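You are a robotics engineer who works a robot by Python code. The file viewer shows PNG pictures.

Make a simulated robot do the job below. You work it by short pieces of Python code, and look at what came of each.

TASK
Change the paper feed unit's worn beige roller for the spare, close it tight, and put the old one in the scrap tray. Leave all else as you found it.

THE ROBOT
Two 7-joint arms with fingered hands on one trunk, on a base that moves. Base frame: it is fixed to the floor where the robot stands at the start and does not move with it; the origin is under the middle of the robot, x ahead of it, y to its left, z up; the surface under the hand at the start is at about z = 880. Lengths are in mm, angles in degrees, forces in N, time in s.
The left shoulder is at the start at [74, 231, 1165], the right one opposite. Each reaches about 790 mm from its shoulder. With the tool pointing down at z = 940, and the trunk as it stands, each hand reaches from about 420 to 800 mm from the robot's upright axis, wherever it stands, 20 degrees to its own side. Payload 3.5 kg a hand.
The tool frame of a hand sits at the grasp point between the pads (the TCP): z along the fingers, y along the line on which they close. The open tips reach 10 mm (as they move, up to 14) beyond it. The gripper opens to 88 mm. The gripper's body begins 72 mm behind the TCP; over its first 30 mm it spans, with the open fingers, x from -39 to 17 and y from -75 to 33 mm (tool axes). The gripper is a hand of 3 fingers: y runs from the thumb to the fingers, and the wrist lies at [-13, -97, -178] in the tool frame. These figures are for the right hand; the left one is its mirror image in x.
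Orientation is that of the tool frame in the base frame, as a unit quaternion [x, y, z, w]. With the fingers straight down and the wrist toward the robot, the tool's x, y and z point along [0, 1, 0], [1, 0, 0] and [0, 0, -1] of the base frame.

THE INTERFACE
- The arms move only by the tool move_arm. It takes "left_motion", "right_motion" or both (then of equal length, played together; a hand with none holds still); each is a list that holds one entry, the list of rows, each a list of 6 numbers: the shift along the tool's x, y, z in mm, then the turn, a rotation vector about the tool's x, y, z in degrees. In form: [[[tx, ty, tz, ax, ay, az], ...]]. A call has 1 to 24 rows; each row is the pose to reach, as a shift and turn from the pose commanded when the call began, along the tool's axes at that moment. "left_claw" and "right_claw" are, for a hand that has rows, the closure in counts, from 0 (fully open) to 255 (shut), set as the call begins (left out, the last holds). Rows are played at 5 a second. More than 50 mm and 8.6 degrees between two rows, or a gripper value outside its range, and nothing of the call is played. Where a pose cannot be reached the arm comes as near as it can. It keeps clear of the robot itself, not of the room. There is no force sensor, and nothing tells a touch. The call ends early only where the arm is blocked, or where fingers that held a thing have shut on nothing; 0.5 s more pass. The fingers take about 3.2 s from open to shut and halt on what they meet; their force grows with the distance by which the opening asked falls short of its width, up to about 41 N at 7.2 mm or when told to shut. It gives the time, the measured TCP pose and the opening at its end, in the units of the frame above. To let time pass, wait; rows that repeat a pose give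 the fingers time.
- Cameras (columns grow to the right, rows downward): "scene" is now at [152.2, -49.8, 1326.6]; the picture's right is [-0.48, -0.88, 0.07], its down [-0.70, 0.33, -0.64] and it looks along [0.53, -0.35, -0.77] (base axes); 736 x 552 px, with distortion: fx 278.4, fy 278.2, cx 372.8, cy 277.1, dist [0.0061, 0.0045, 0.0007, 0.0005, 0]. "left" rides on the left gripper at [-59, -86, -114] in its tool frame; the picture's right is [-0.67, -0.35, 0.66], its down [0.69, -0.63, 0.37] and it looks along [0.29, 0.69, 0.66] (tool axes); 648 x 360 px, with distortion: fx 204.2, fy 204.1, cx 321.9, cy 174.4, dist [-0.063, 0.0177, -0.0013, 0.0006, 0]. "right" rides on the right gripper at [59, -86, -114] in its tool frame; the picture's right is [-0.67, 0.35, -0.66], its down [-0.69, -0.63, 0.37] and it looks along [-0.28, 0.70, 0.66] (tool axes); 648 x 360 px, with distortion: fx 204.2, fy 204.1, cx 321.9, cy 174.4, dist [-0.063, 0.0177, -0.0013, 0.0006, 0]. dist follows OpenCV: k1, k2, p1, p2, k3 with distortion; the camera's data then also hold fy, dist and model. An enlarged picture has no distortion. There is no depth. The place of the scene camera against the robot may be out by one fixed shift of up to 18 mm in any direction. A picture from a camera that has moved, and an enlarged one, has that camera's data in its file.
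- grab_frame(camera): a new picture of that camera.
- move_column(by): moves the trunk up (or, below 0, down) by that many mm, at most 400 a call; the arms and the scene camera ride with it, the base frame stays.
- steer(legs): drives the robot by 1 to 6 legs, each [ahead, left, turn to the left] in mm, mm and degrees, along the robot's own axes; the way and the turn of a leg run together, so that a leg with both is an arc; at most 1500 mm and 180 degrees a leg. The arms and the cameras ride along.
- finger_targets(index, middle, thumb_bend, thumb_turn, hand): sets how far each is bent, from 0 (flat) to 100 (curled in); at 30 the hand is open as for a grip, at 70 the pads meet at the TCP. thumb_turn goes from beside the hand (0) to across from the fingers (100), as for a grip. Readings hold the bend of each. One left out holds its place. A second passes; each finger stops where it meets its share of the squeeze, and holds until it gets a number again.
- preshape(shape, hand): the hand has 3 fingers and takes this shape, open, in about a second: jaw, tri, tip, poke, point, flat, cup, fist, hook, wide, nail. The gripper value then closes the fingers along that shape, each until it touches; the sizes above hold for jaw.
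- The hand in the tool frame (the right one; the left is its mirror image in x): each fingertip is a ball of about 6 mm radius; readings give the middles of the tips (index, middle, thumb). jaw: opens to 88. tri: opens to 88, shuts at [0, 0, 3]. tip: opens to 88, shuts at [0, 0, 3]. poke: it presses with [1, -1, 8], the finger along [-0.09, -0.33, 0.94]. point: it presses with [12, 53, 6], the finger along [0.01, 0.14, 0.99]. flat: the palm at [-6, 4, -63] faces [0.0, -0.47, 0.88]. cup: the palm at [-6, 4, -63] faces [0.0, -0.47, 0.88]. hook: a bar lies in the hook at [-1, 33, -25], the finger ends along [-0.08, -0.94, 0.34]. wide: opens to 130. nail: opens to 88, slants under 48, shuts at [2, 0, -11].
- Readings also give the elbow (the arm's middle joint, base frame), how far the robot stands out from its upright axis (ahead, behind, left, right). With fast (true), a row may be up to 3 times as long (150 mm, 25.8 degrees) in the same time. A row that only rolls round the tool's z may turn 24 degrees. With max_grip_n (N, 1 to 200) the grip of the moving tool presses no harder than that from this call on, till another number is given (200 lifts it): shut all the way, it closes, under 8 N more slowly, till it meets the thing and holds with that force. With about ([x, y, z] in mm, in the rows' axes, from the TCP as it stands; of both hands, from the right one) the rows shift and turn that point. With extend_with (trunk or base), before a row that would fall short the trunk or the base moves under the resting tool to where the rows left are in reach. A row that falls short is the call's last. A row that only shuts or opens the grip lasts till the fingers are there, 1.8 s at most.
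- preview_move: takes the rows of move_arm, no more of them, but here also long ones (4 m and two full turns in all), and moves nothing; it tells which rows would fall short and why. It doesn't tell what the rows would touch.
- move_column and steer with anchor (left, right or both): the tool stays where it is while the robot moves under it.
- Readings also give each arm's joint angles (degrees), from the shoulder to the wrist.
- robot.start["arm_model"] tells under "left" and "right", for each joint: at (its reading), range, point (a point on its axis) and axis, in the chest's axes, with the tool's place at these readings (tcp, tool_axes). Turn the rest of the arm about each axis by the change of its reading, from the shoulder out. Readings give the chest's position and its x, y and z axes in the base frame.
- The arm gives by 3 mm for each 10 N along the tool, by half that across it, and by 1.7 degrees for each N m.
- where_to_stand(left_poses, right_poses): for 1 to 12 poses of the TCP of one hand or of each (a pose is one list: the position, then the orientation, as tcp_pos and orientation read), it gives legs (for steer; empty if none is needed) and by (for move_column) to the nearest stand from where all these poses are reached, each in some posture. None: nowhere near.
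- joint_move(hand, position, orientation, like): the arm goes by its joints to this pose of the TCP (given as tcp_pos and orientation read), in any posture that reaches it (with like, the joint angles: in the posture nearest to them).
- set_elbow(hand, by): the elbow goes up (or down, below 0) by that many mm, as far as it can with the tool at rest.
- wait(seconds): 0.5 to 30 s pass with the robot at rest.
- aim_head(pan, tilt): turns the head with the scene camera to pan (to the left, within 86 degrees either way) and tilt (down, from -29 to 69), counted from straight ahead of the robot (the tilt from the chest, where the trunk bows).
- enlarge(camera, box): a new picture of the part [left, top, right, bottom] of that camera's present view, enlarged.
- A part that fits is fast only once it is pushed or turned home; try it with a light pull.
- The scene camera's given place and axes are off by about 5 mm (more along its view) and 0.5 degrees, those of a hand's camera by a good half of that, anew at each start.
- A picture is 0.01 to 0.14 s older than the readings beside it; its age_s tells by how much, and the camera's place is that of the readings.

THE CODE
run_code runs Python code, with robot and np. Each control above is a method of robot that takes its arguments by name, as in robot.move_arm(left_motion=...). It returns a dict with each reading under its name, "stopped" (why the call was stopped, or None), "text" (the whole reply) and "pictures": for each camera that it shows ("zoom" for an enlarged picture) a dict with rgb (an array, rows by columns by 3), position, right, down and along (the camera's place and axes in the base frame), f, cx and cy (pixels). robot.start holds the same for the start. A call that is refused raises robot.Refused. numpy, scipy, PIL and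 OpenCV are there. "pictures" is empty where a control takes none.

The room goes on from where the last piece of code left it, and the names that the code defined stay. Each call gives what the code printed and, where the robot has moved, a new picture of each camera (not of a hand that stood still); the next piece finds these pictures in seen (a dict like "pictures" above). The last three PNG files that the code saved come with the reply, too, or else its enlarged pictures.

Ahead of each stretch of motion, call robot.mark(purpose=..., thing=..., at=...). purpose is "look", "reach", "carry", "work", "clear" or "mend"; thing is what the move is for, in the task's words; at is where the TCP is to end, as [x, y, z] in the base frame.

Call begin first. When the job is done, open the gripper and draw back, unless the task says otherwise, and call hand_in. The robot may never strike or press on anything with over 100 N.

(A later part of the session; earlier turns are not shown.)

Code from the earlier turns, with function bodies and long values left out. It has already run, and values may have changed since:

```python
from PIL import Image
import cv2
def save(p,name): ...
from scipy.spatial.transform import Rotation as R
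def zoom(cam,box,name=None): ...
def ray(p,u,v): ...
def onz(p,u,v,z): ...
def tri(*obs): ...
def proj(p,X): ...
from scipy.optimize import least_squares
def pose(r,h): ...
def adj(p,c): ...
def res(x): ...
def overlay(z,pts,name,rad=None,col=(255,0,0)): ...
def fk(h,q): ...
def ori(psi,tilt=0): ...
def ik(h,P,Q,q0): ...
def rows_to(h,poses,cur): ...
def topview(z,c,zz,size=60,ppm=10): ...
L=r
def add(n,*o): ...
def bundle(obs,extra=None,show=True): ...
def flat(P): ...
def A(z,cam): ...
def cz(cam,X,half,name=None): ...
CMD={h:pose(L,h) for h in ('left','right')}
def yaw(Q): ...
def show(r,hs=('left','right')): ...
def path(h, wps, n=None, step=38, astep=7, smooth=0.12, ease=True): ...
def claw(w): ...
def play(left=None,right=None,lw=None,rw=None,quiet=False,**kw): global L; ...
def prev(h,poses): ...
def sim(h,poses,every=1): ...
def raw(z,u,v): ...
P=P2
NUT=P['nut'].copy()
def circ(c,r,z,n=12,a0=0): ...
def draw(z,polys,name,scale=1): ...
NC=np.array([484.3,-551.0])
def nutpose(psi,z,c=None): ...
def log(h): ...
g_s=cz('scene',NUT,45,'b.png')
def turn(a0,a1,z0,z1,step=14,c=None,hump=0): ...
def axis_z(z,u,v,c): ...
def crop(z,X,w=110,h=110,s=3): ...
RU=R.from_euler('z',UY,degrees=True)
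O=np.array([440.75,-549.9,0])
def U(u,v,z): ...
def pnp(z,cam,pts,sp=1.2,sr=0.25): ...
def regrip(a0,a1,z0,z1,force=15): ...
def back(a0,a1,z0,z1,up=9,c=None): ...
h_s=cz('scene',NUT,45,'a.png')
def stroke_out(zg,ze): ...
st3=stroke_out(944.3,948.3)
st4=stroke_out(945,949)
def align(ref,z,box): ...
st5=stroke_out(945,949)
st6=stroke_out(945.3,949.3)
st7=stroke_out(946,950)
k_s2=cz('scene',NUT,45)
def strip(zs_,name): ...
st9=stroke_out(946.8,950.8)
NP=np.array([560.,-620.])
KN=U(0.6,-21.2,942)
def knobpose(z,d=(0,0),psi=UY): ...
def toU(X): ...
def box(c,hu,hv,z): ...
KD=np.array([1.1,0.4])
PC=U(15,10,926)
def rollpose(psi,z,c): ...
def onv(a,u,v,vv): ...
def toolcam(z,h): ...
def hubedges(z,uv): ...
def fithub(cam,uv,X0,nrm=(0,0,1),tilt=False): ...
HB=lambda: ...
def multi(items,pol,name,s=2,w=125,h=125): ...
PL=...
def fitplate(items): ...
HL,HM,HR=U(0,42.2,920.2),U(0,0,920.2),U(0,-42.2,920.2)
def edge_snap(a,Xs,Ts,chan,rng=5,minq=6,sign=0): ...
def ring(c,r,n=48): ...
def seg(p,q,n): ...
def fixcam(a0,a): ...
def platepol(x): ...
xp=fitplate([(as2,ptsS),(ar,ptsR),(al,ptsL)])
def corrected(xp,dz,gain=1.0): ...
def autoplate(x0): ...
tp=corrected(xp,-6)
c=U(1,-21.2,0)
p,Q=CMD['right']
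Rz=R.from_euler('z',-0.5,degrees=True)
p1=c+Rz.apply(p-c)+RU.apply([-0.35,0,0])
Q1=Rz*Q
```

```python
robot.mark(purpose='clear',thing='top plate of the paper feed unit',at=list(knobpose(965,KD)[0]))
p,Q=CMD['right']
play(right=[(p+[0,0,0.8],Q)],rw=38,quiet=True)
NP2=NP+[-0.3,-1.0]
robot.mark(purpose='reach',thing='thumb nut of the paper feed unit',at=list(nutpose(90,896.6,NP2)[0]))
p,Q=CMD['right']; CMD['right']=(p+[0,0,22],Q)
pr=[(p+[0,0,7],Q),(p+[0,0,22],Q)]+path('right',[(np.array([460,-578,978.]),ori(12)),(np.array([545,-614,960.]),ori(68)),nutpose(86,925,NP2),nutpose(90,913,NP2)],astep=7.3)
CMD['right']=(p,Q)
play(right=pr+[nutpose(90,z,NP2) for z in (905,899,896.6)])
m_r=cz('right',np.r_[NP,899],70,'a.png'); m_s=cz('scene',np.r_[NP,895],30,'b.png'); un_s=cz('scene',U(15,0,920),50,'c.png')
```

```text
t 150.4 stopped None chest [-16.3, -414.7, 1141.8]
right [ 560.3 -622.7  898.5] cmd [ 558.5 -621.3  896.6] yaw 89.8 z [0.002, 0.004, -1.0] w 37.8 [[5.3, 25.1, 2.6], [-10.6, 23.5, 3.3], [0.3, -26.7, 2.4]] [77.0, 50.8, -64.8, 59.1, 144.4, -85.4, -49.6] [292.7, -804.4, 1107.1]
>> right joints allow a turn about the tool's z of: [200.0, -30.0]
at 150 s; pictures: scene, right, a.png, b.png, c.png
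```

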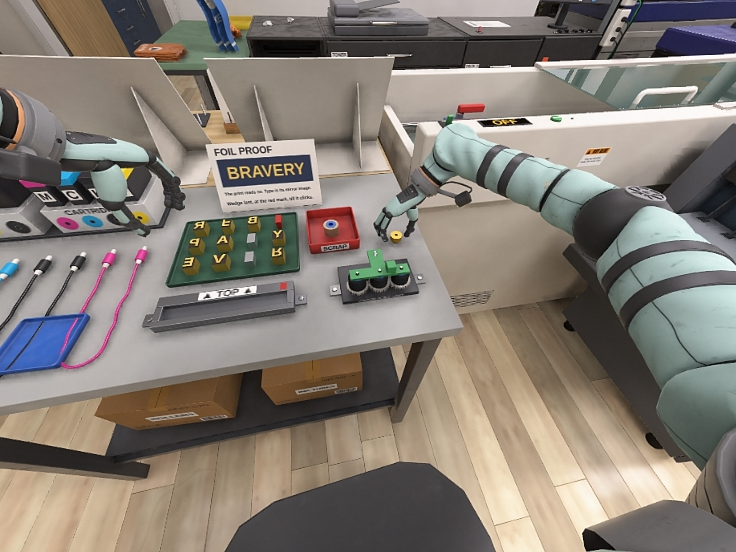

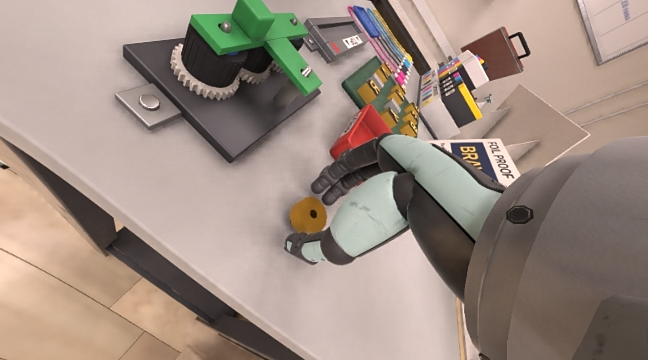

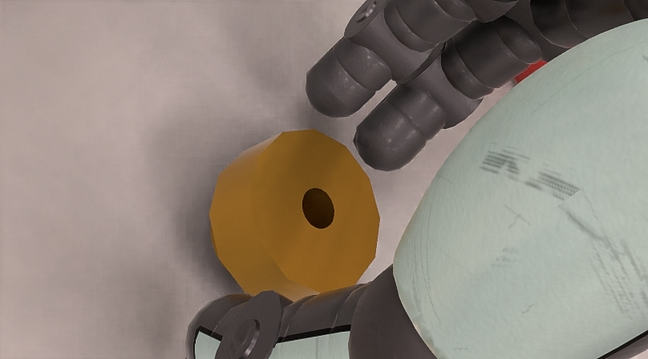

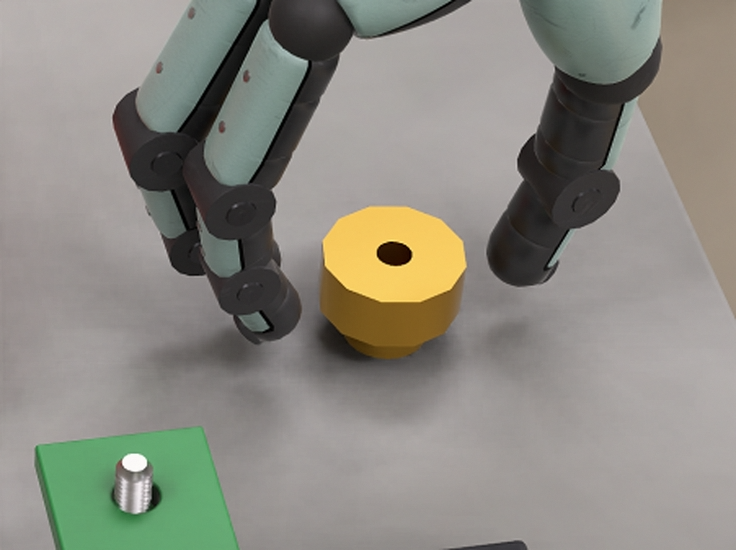

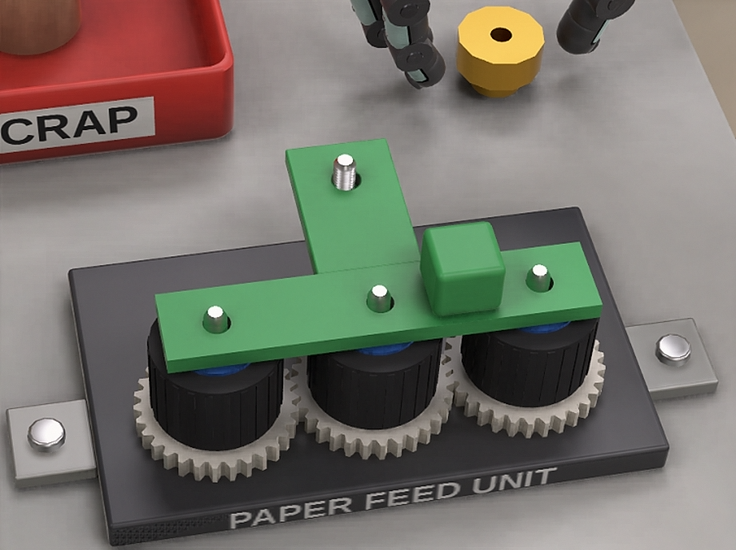

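```python
play(right=[CMD['right']],rw=0,max_grip_n=12)
m_r1=cz('right',np.r_[NP,899],70)
if L['right_grip_width']>13:
    robot.mark(purpose='carry',thing='thumb nut of the paper feed unit',at=list(nutpose(100,948)[0]))
    NC2=NC+[0,1.0]
    play(right=path('right',[nutpose(92,950,NP2+[-5,5]),nutpose(97,975,NC2+[25,-25]),nutpose(100,968,NC2),nutpose(100,953.5,NC2)],step=20))
    NT=NUT+[0,0,10]
    v_r=cz('right',NT,110,'a.png'); v_s=cz('scene',NT-[15,0,18],42,'b.png'); v_l=cz('left',NT-[10,0,10],60,'c.png')
```

```text
t 152.0 stopped None chest [-16.3, -414.7, 1141.8]
right [ 560.3 -622.6  898.7] cmd [ 558.5 -621.3  896.6] yaw 89.7 z [0.002, 0.004, -1.0] w 18.6 [[5.1, 15.4, 4.5], [-9.7, 13.8, 3.1], [0.1, -17.4, 1.9]] [77.0, 50.9, -64.8, 59.2, 144.4, -85.4, -49.5] [292.7, -804.4, 1107.1]
>> right joints allow a turn about the tool's z of: [200.0, -30.0]
t 154.5 stopped None chest [-16.4, -414.6, 1141.9]
right [ 484.6 -550.9  955.2] cmd [ 483.17 -550.5   953.5 ] yaw 100.0 z [-0.0, 0.002, -1.0] w 18.0 [[5.5, 14.9, 4.3], [-9.5, 13.5, 2.5], [1.2, -17.1, 1.9]] [80.9, 56.8, -65.3, 85.1, 143.3, -82.9, -37.6] [286.5, -824.8, 1135.9]
>> right joints allow a turn about the tool's z of: [200.0, -40.0]
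at 155 s; pictures: scene, right, a.png, b.png, c.png
```

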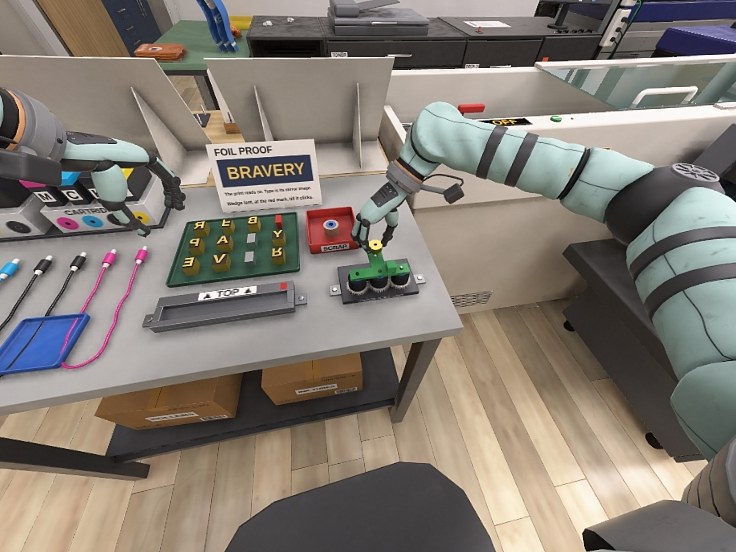

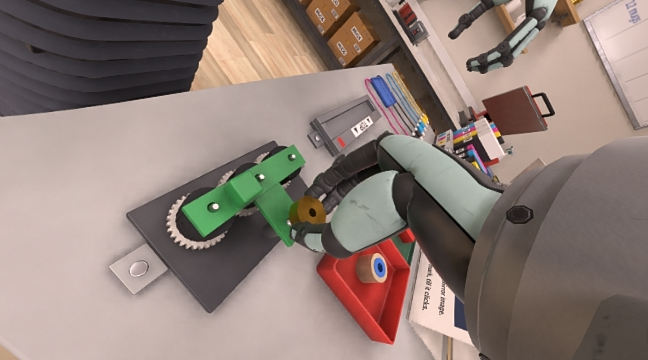

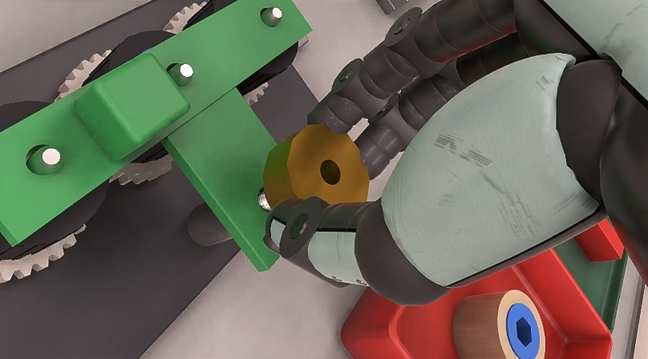

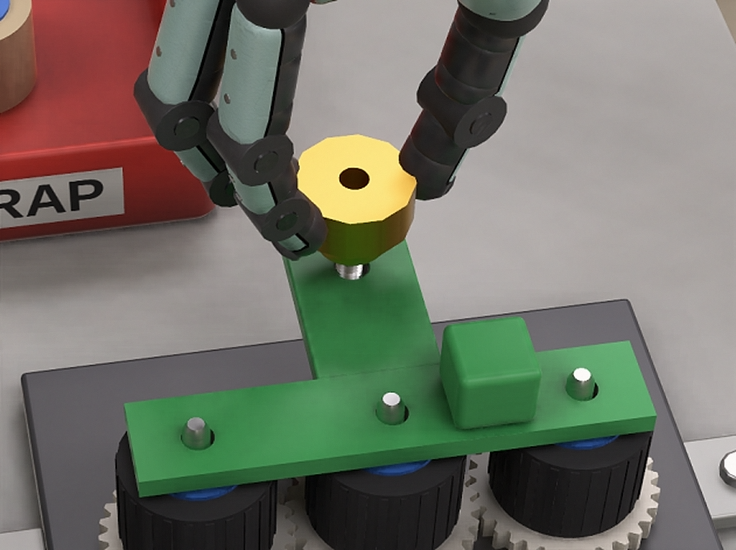

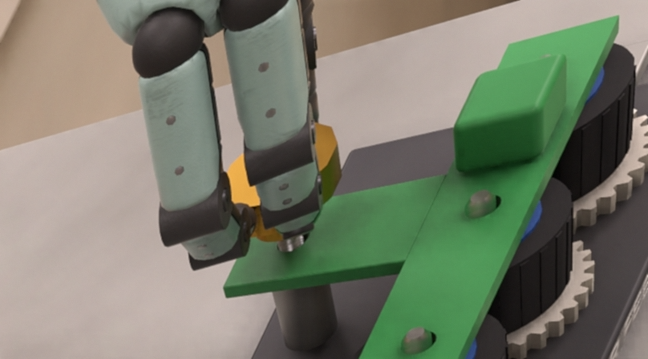

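```python
def same(a,z):
    q=dict(z)
    for k in ('position','right','down','along'): q[k]=a[k]
    return q
PINS=[U(0,42.2,931.1),U(0,0,931.1),U(0,-42.2,931.1)]
v_rw=cz('right',U(15,-20,915),190,'b.png')
ar=pnp(v_r,'right',[(PINS[0],277,13),(PINS[1],186,70),(PINS[2],51,157),(U(44.3,0,888.1),207,224)])
as_=pnp(v_s,'scene',[(PINS[0],196.5,424),(PINS[1],391.5,399.5),(PINS[2],582,374.5),('baseFL',22,375),('baseFR',628,299),(U(44.3,0,926.5),349,269)])
al=pnp(v_l,'left',[(PINS[0],416,332),(PINS[1],483,195),(U(44.3,0,926.5),291,243),('baseFR',347,153)])
X,e=tri((ar,330,172),(as_,354,178.5)); print(toU(X),e)
zr_=same(ar,cz('right',NT,55)); zs_=same(as_,cz('scene',NT-[0,0,10],30))
pol=[circ(X,13.5,X[2],12,-4+12),circ(X,13.5,X[2]-11,12,-4+12),circ(X,8,X[2]-19.5,24),circ(NUT,3,926.5,24)]
multi([(a,X-[0,0,12]) for a in (zr_,zs_,al)],pol,'a.png')
```

```text
pnp [-1.38 -0.53 -2.11 -0.08 -0.16  0.13] res [ 0.3 -0.5  0.2  0.4 -0.4 -0.3 -0.1  0.4]
  pnp [-0.39  0.32 -0.3   0.05  0.04  0.14] res [-0.7  0.7 -0.1  0.1  0.3  0.6  0.7  0.2 -0.4  0.4  0.2 -2. ]
  pnp [-0.9   1.36  1.89  0.4   0.31  0.16] res [ 1.5  0.6 -2.3  0.4 -1.   0.1  2.  -1.1]
[ 43.15   0.26 955.14] [0.06, 0.06]
at 155 s; pictures: b.png, a.png
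```

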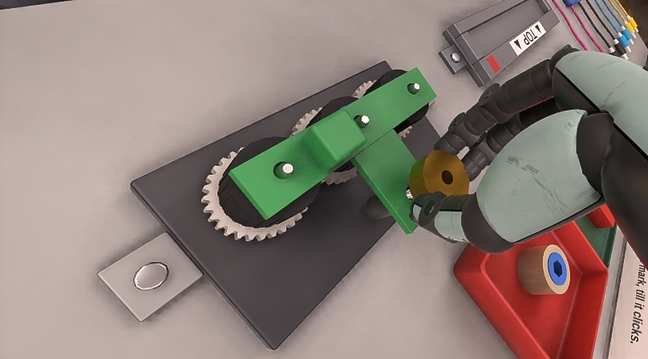

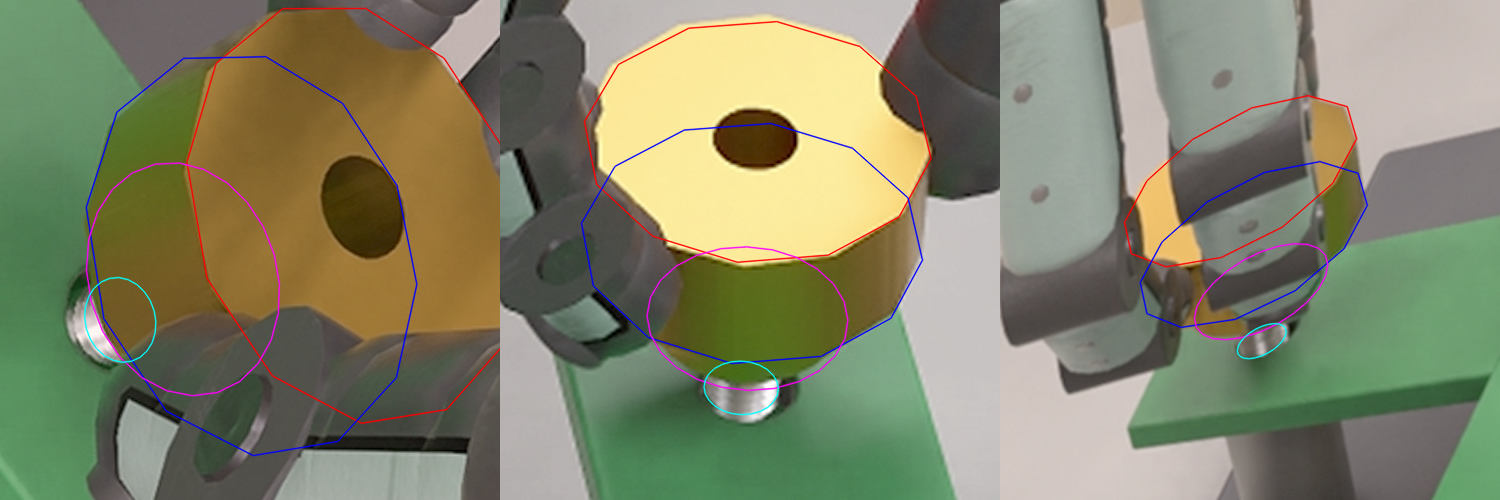

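```python
robot.mark(purpose='work',thing='thumb nut of the paper feed unit',at=list(nutpose(-47,946)[0]))
p,Q=CMD['right']; piv=np.r_[NC2,953.5-17.9]; Rt=R.from_rotvec(RU.apply([0,1,0])*np.radians(2.5))
p1=piv+Rt.apply(p-piv)+RU.apply([0.1,-0.15,0]); Q1=Rt*Q
play(right=[(p1+[0,0,-dz],Q1) for dz in (0.7,2.3,4,5.4,6.6)])
v_r=cz('right',NT,110,'a.png'); v_s=cz('scene',NT-[15,0,18],42,'b.png'); v_l=cz('left',NT-[10,0,10],60,'c.png')
```

```text
t 155.8 stopped None chest [-16.8, -414.2, 1142.0]
right [ 484.7 -551.1  949.8] cmd [ 484.04 -550.71  946.93] yaw 100.1 z [-0.037, 0.005, -0.999] w 18.2 [[5.5, 14.9, 4.3], [-9.5, 13.5, 2.5], [1.2, -17.1, 1.9]] [80.7, 55.5, -65.6, 82.5, 145.3, -84.8, -37.7] [288.6, -819.1, 1132.4]
>> right joints allow a turn about the tool's z of: [190.0, -40.0]
at 156 s; pictures: scene, right, a.png, b.png, c.png
```

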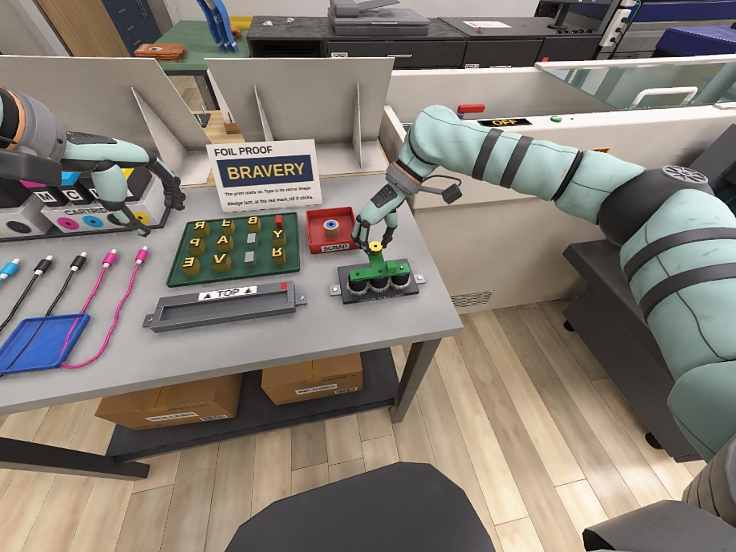

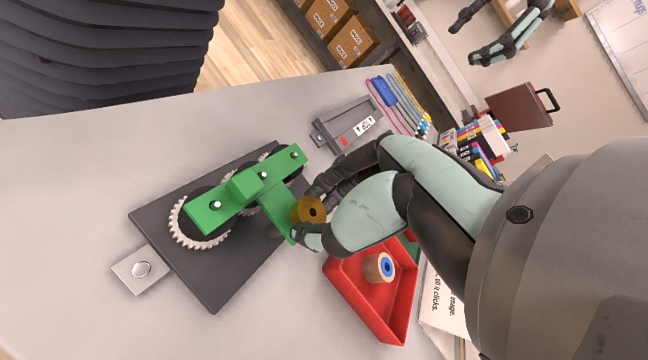

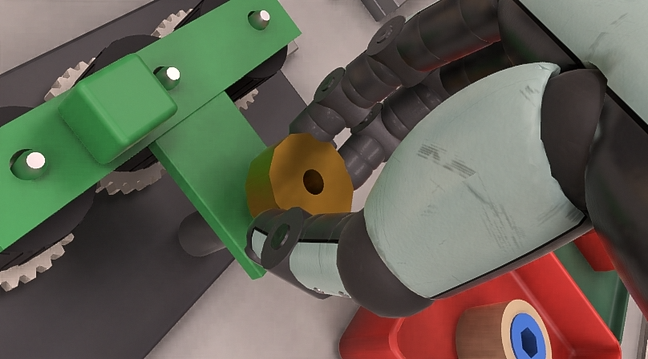

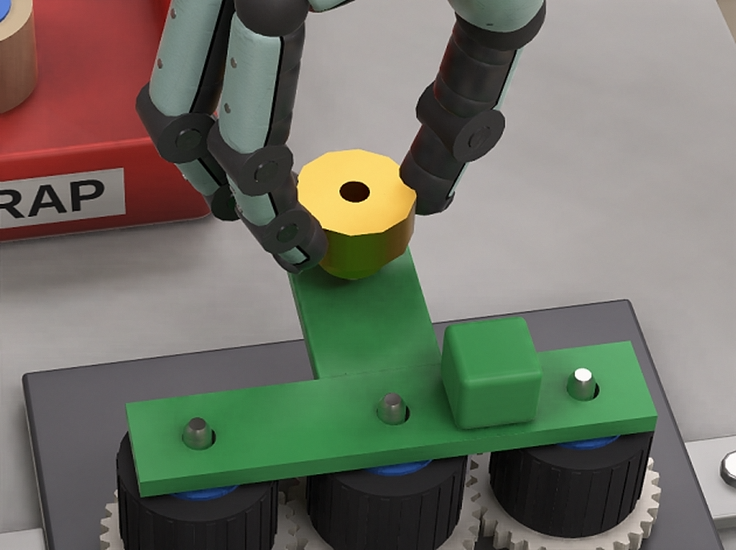

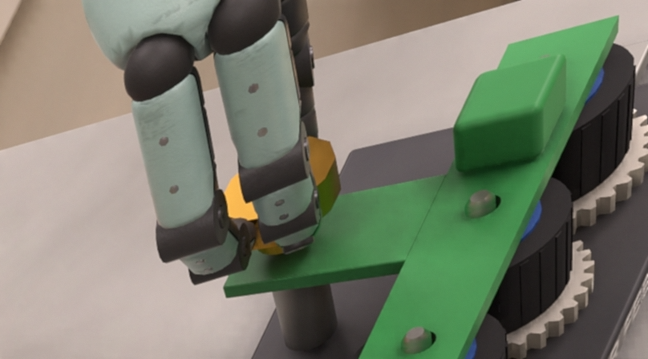

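```python
ar=pnp(v_r,'right',[(PINS[0],265,15),(PINS[1],173.5,73),(PINS[2],35.5,160.5),(U(44.3,0,888.1),197,234)])
as_=pnp(v_s,'scene',[(PINS[0],198,424),(PINS[1],393,399.5),(PINS[2],583,374.5),('baseFL',24,375),('baseFR',629,299)])
X,e=tri((ar,313.5,182),(as_,354.5,191.5)); Xu=toU(X); print(Xu,e)
if abs(Xu[0]-44.3)<1 and abs(Xu[1])<1 and Xu[2]<951:
    p,Q=CMD['right']; ax=np.r_[NC+[0.1,0.5],0]; n=20; pr=[]
    t=np.arange(1,n+1)/n; a=1.5/n; v=1/(1-a); t=np.where(t<a,v*t*t/(2*a),np.where(t>1-a,1-v*(1-t)**2/(2*a),v*(t-a/2)))
    for s in t:
        Rz=R.from_euler('z',-140*s,degrees=True); pr.append((ax+Rz.apply(p-ax)+[0,0,-0.6*min(1,s*5)-0.5*s],Rz*Q))
    r=robot.preview_move(right_motion=[rows_to('right',pr,CMD['right'])]); print(r['text'])
    if 'short' not in r['text']:
        play(right=pr)
        w_r=cz('right',NUT,70,'a.png'); w_s=cz('scene',NUT,45); w_l=cz('left',NUT,55,'c.png')
        strip([g_s,k_s2,st9[0],w_s],'b.png')
```

```text
pnp [-0.85 -0.64 -0.64 -0.1   0.01 -0.03] res [ 0.   0.1 -0.4  0.1 -0.1 -0.5  0.6  0.3]
  pnp [-0.29  0.07 -0.23  0.02  0.02  0.14] res [-0.6  0.2 -0.2 -0.3  0.5  0.2  0.4 -0.2 -0.2  0. ]
[ 44.26   0.13 950.2 ] [0.02, 0.02]
every row is in reach
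right fingertips at the last pose, as now bent (base frame): [[501.0, -556.0, 945.0], [490.0, -567.0, 945.0], [473.0, -540.0, 946.0]]
t 160.2 stopped None chest [-17.8, -413.3, 1140.7]
right [ 486.2 -551.4  951.1] cmd [ 484.54 -550.1   945.83] yaw -40.2 z [0.046, 0.03, -0.999] w 17.6 [[4.2, 14.8, 2.4], [-10.2, 12.9, 2.9], [0.2, -18.1, 1.9]] [103.7, 50.2, -93.7, 110.3, 98.2, -108.6, 160.7] [310.8, -763.1, 1216.9]
>> right joints allow a turn about the tool's z of: [10.0, -190.0]
at 160 s; pictures: scene, right, a.png, c.png, b.png
```

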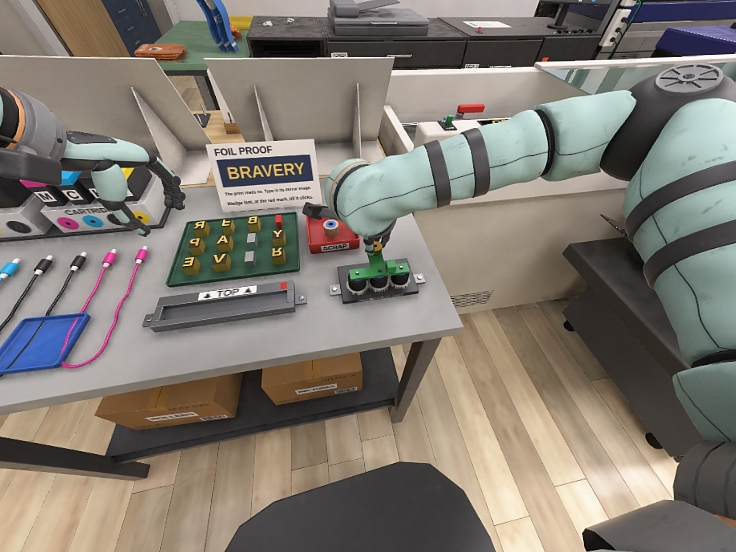

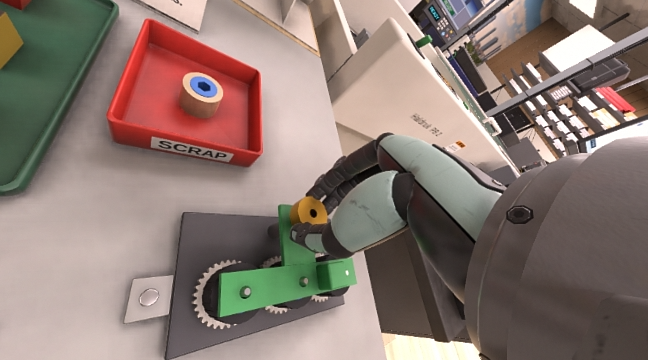

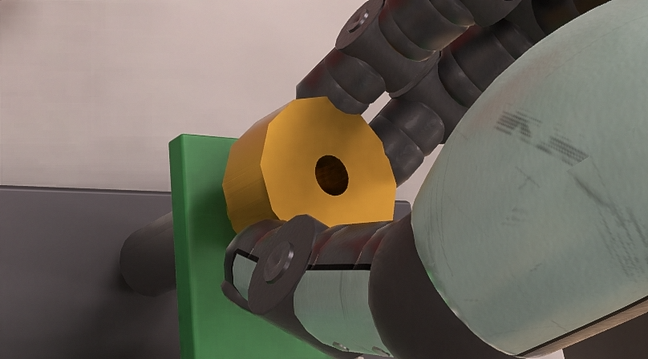

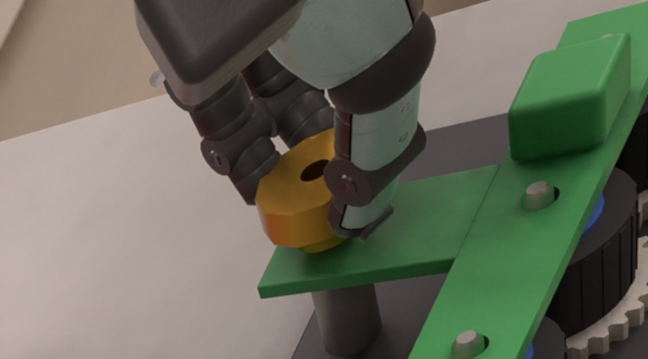

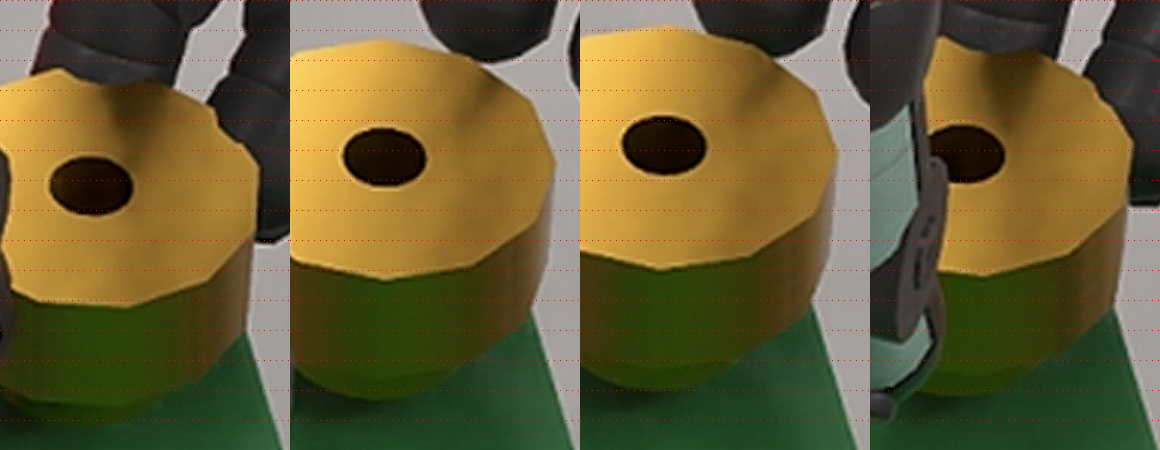

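```python
def nut_h(z):
    # height of the nut over its first place, from the dark bore in a scene zoom
    d=(align(g_s,z,(590,345,720,545))+align(g_s,z,(30,400,140,520)))/2
    x0,y0=int(366+d[0]),int(270+d[1]); im=z['rgb'][y0-22:y0+24,x0-3:x0+9].astype(float)[...,0].mean(1)
    w=np.clip((np.median(np.r_[im[:4],im[-4:]])*0.8-im)/(np.median(np.r_[im[:4],im[-4:]])*0.5),0,1)
    return (277+d[1]-((np.arange(len(im))+y0-22)@w/w.sum()))/3.03
print([round(nut_h(z),2) for z in (g_s,h_s,st3[0],st4[0],st5[0],st6[0],st7[0],k_s2,st9[0],w_s)])
def stroke_in(zg,ze,force=14,a1=-47,step=17):
    z=CMD['right'][0][2]; a0=yaw(CMD['right'][1])
    play(right=[CMD['right']],rw=38,quiet=True)
    b=back(a0,131,z,zg,up=7); b[0]=nutpose(a0+7,z+7)
    play(right=b,quiet=True)
    play(right=[CMD['right']],rw=0,max_grip_n=force,quiet=True)
    b=cz('right',NUT,70)
    play(right=turn(131,a1,zg,ze,step=step))
    c=cz('right',NUT,70); d=cz('scene',NUT,45); print('nut height',round(nut_h(d),2))
    return b,c,d
si=[stroke_in(946.8,945.8)]
Image.fromarray(np.vstack([si[-1][0]['rgb'],si[-1][1]['rgb']])).save('a.png'); strip([g_s,w_s,si[-1][2]],'b.png')
```

```text
[np.float64(0.04), np.float64(0.45), np.float64(0.78), np.float64(1.27), np.float64(1.82), np.float64(2.54), np.float64(2.83), np.float64(3.28), np.float64(4.51), np.float64(3.6)]
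t 168.4 stopped None chest [-17.0, -412.2, 1141.9]
right [ 486.3 -550.2  949.1] cmd [ 484.97 -549.96  945.8 ] yaw -47.3 z [0.004, 0.001, -1.0] w 18.5 [[5.3, 13.4, 3.6], [-9.7, 15.3, 2.8], [-0.2, -17.7, 1.9]] [106.4, 46.4, -96.6, 105.4, 106.2, -111.7, 165.9] [317.0, -742.9, 1226.7]
>> right joints allow a turn about the tool's z of: [50.0, -190.0]
nut height 3.03
at 168 s; pictures: scene, right, a.png, b.png
```

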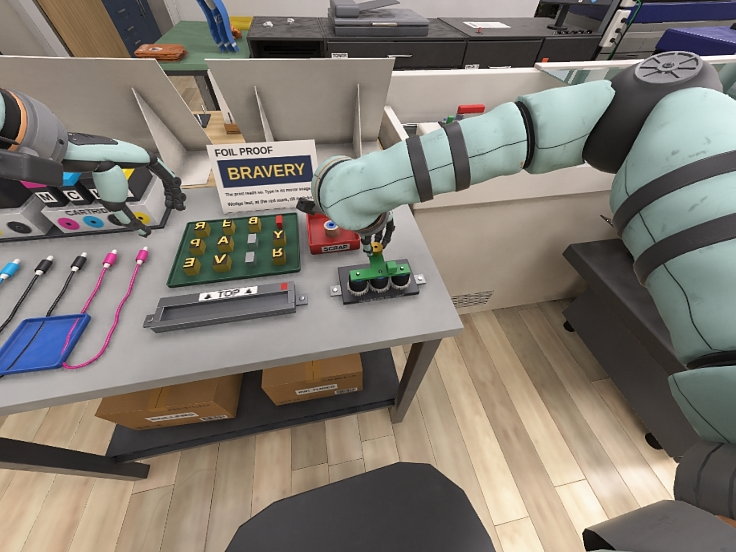

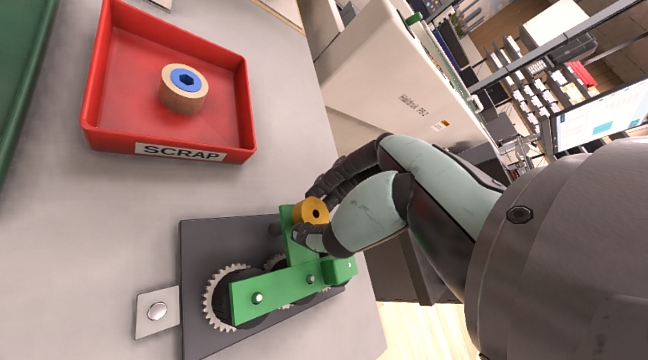

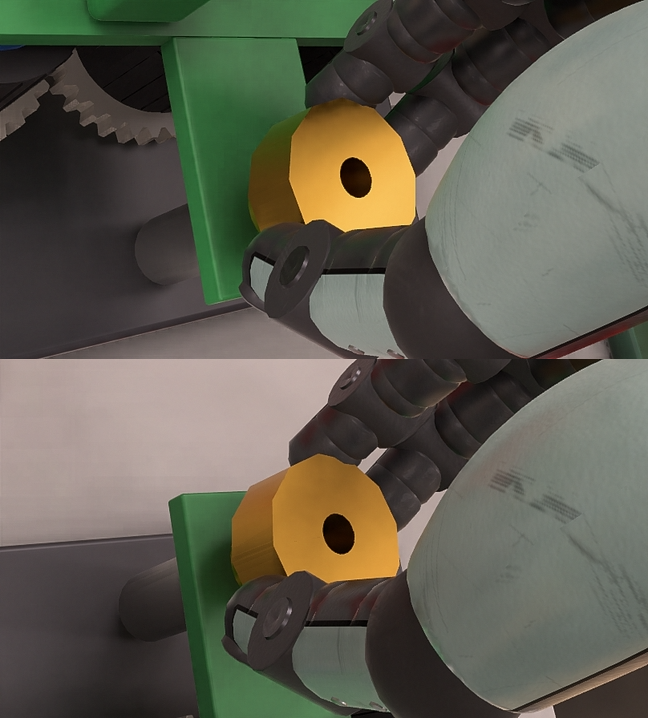

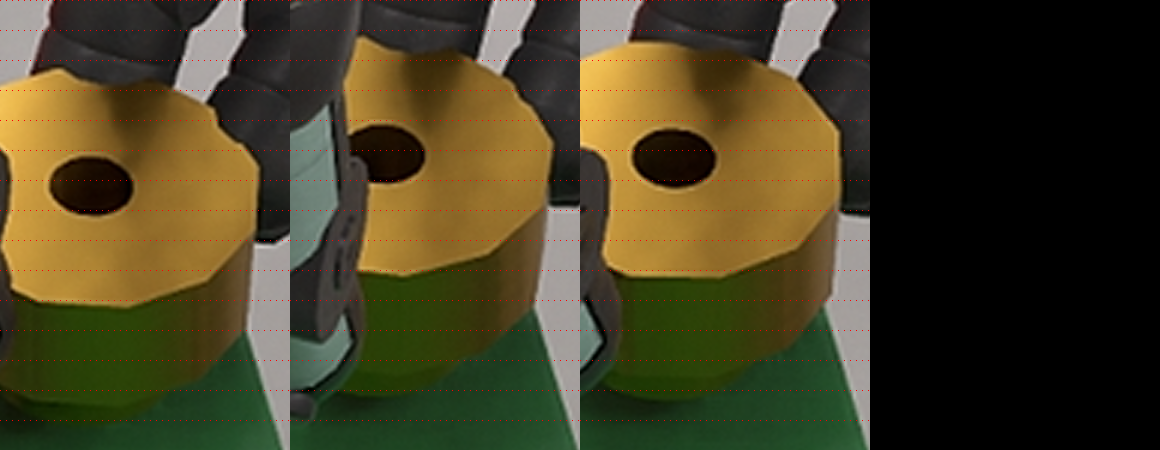

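```python
hh=3.03
for k in range(5):
    zg=943.3+hh
    si.append(stroke_in(zg,zg-0.7))
    h2=nut_h(si[-1][2])
    if L['stopped'] or not (0.1<hh-h2<1.0): print('check'); break
    hh=h2
Image.fromarray(np.vstack([si[-1][0]['rgb'],si[-1][1]['rgb']])).save('a.png'); strip([g_s,w_s]+[s[2] for s in si],'b.png')
```

```text
t 176.9 stopped None chest [-17.4, -412.3, 1143.1]
right [ 486.1 -550.4  948.1] cmd [ 484.97 -549.96  945.63] yaw -47.1 z [0.003, 0.003, -1.0] w 18.2 [[6.1, 14.5, 3.5], [-9.0, 15.2, 3.1], [-0.8, -17.5, 2.2]] [105.9, 46.4, -96.6, 105.4, 105.6, -111.3, 165.5] [316.4, -746.4, 1225.2]
>> right joints allow a turn about the tool's z of: [50.0, -190.0]
nut height 2.87
t 185.2 stopped None chest [-15.9, -413.7, 1142.2]
right [ 487.6 -551.   947. ] cmd [ 484.97 -549.96  945.47] yaw -47.1 z [0.0, 0.0, -1.0] w 17.9 [[5.3, 13.9, 4.6], [-9.2, 15.7, 2.3], [1.2, -17.5, 2.4]] [106.3, 46.5, -96.6, 105.4, 106.1, -111.7, 165.6] [316.6, -742.7, 1228.0]
>> right joints allow a turn about the tool's z of: [50.0, -190.0]
nut height 2.09
t 193.4 stopped None chest [-18.0, -412.4, 1141.9]
right [ 486.8 -550.   948.2] cmd [ 484.97 -549.96  944.69] yaw -47.3 z [0.003, 0.003, -1.0] w 18.8 [[5.3, 13.8, 3.1], [-9.2, 14.7, 3.0], [-0.7, -15.6, 2.4]] [106.7, 46.4, -97.2, 105.4, 106.0, -110.9, 165.8] [317.3, -741.3, 1227.5]
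>> right joints allow a turn about the tool's z of: [50.0, -190.0]
nut height 1.54
t 201.5 stopped None chest [-17.0, -413.0, 1142.7]
right [ 487.3 -549.6  945.6] cmd [ 484.97 -549.96  944.14] yaw -47.1 z [0.0, 0.0, -1.0] w 17.5 [[5.5, 14.5, 4.0], [-8.7, 16.1, 3.9], [-0.3, -16.2, 2.5]] [106.7, 46.3, -97.4, 105.4, 105.9, -110.7, 165.4] [318.8, -742.7, 1230.6]
>> right joints allow a turn about the tool's z of: [50.0, -190.0]
nut height 1.6
check
at 202 s; pictures: scene, a.png, b.png
```

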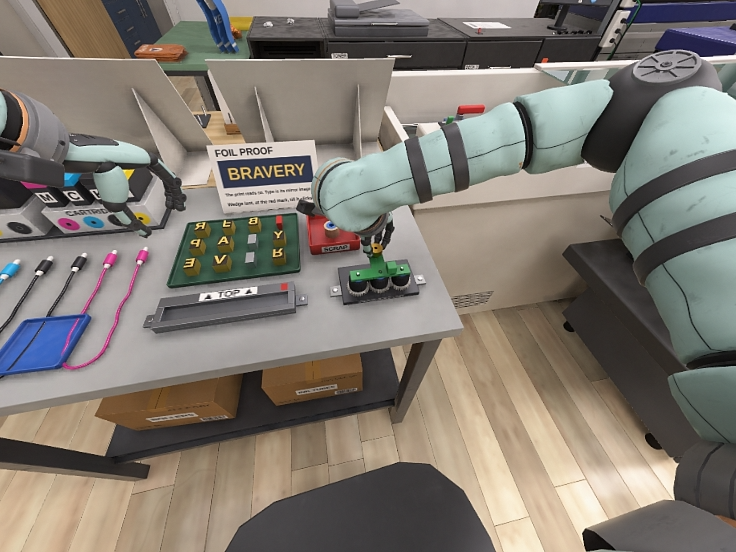

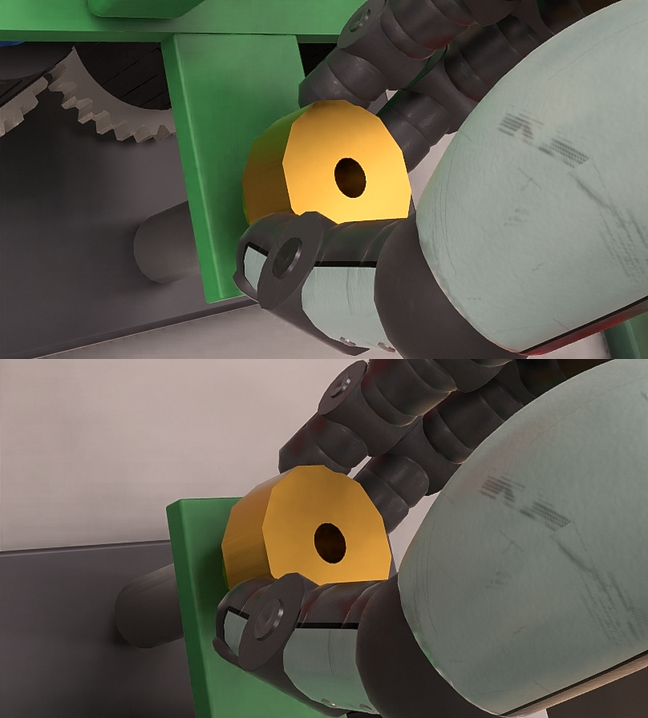

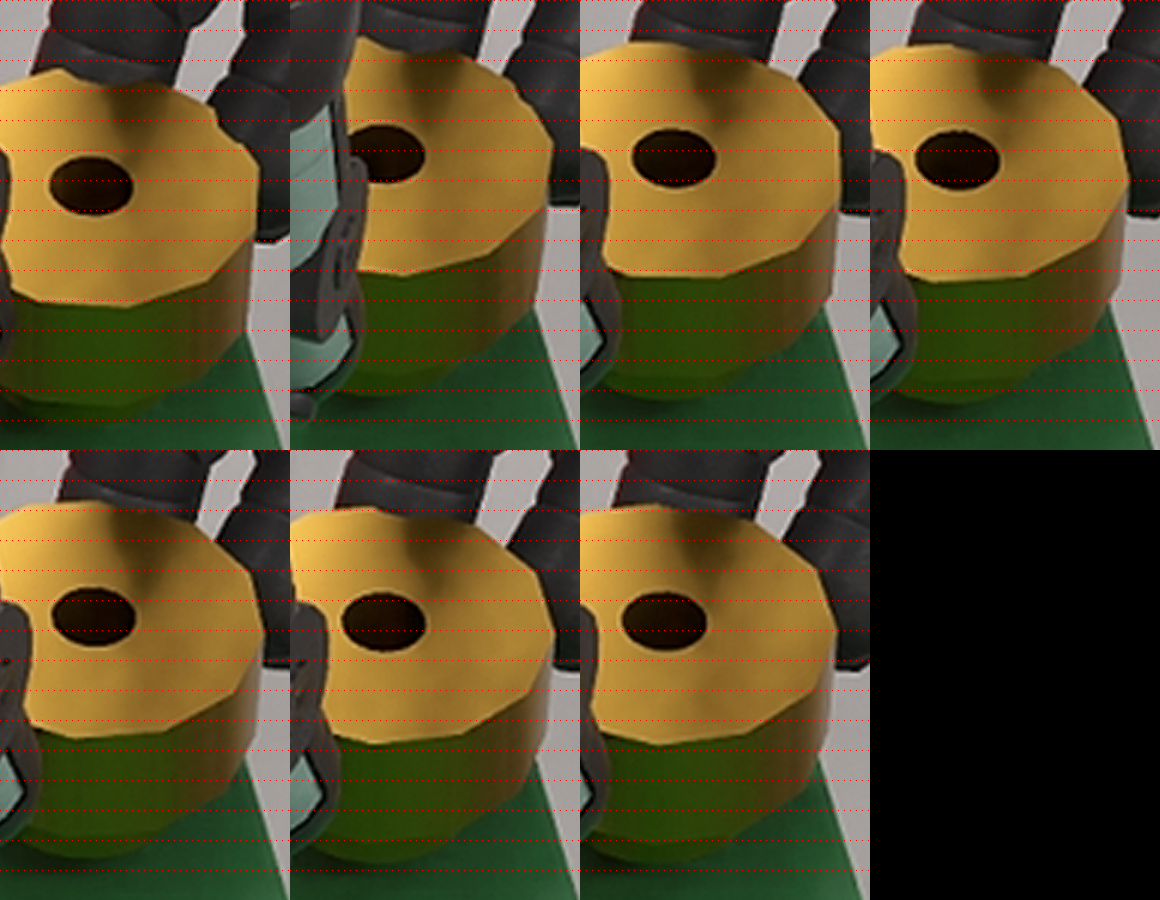

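```python
ref=si[0][2]; aref=A(ref,'scene')
FE=[U(0,42.2,927),U(0,0,927),U(0,-42.2,927),U(12.2,56,926.5),U(12.2,-56.1,926.5),P['baseFL'],P['baseFR'],np.array([556,-505,895.])]
def locate(z,u,v,w=16,s=16):
    u=int(round(u));v=int(round(v)); t=ref['rgb'][v-w:v+w,u-w:u+w].astype(np.float32)
    im=np.pad(z['rgb'],((40,40),(40,40),(0,0)),mode='edge')[v-w-s+40:v+w+s+40,u-w-s+40:u+w+s+40].astype(np.float32)
    m=cv2.matchTemplate(im,t,cv2.TM_CCOEFF_NORMED); j,i=np.unravel_index(m[1:-1,1:-1].argmax(),(m.shape[0]-2,m.shape[1]-2)); j+=1;i+=1
    dx=(m[j,i-1]-m[j,i+1])/(2*(m[j,i-1]-2*m[j,i]+m[j,i+1])); dy=(m[j-1,i]-m[j+1,i])/(2*(m[j-1,i]-2*m[j,i]+m[j+1,i]))
    return np.array([i+dx-s,j+dy-s])
def bore(z,uv):
    u,v=np.round(uv).astype(int); im=z['rgb'][v-22:v+22,u-19:u+22,0].astype(float)
    n,lab=cv2.connectedComponents((im<110).astype(np.uint8)); k=lab[22,19]; yy,xx=np.nonzero(lab==k); return np.array([xx.mean()+u-19,yy.mean()+v-22])
def fixscene(z):
    uv=proj(aref,FE); uv=np.array([p+locate(z,*p) for p in uv]); a=A(z,'scene')
    s=least_squares(lambda c: np.r_[(proj(adj(a,c),FE)-uv).ravel()/0.4,c[:3]/1.2,c[3:]/0.2],np.zeros(6),loss='soft_l1'); return adj(a,s.x)
def nut_h(z):
    a=fixscene(z); return axis_z(a,*bore(z,proj(a,NUT+[0,0,1.5])[0]),NUT)[2]-946
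print([round(nut_h(z),2) for z in (g_s,h_s,st3[0],st4[0],st5[0],st6[0],st7[0],k_s2)])
print([round(nut_h(s[2]),2) for s in si])
```

```text
[np.float64(2.41), np.float64(0.53), np.float64(0.95), np.float64(1.45), np.float64(2.0), np.float64(2.45), np.float64(2.93), np.float64(3.42)]
[np.float64(3.25), np.float64(2.71), np.float64(3.55), np.float64(1.83), np.float64(2.88)]
at 202 s; pictures: none, as the robot has not moved
```

```python
def bore(z,uv):
    u,v=np.round(uv).astype(int); im=z['rgb'][v-22:v+22,u-19:u+22].astype(float)
    m=cv2.morphologyEx(((im[...,0]<85)&(im[...,2]<30)).astype(np.uint8),cv2.MORPH_OPEN,np.ones((3,3),np.uint8))
    n,lab=cv2.connectedComponents(m); k=lab[22,19]; yy,xx=np.nonzero(lab==k); return np.array([xx.mean()+u-19,yy.mean()+v-22])
print([round(nut_h(z),2) for z in (g_s,h_s,st3[0],st4[0],st5[0],st6[0],st7[0],k_s2)])
print([round(nut_h(s[2]),2) for s in si])
```

```text
[np.float64(0.02), np.float64(0.52), np.float64(0.98), np.float64(1.42), np.float64(1.95), np.float64(2.43), np.float64(2.97), np.float64(3.46)]
[np.float64(3.23), np.float64(2.72), np.float64(2.21), np.float64(1.79), np.float64(1.23)]
at 202 s; pictures: none, as the robot has not moved
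```

```python
hh=1.23
for k in range(2):
    zg=943.3+hh
    si.append(stroke_in(zg,zg-0.7))
    h2=nut_h(si[-1][2])
    if L['stopped'] or not (0.25<hh-h2<0.8): print('check'); break
    hh=h2
Image.fromarray(np.vstack([si[-1][0]['rgb'],si[-1][1]['rgb']])).save('a.png'); strip([g_s]+[s[2] for s in si[-3:]],'b.png')
```

```text
t 210.0 stopped None chest [-17.6, -412.1, 1142.8]
right [ 487.3 -548.8  945.7] cmd [ 484.97 -549.96  943.83] yaw -47.3 z [0.004, 0.001, -1.0] w 19.2 [[6.1, 14.6, 3.2], [-9.2, 16.2, 2.6], [-1.0, -15.8, 2.0]] [106.8, 46.2, -97.8, 105.4, 105.7, -110.4, 165.8] [318.3, -745.6, 1231.0]
>> right joints allow a turn about the tool's z of: [50.0, -190.0]
nut height 0.79
t 218.1 stopped None chest [-18.7, -412.5, 1140.7]
right [ 486.  -550.1  946.2] cmd [ 484.97 -549.96  943.39] yaw -46.8 z [0.01, -0.003, -1.0] w 18.7 [[4.9, 15.3, 3.1], [-8.7, 14.2, 3.6], [0.0, -17.1, 2.7]] [107.3, 46.2, -98.3, 105.6, 105.2, -109.9, 165.4] [316.0, -744.1, 1226.4]
>> right joints allow a turn about the tool's z of: [50.0, -190.0]
nut height 0.27
at 218 s; pictures: scene, a.png, b.png
```

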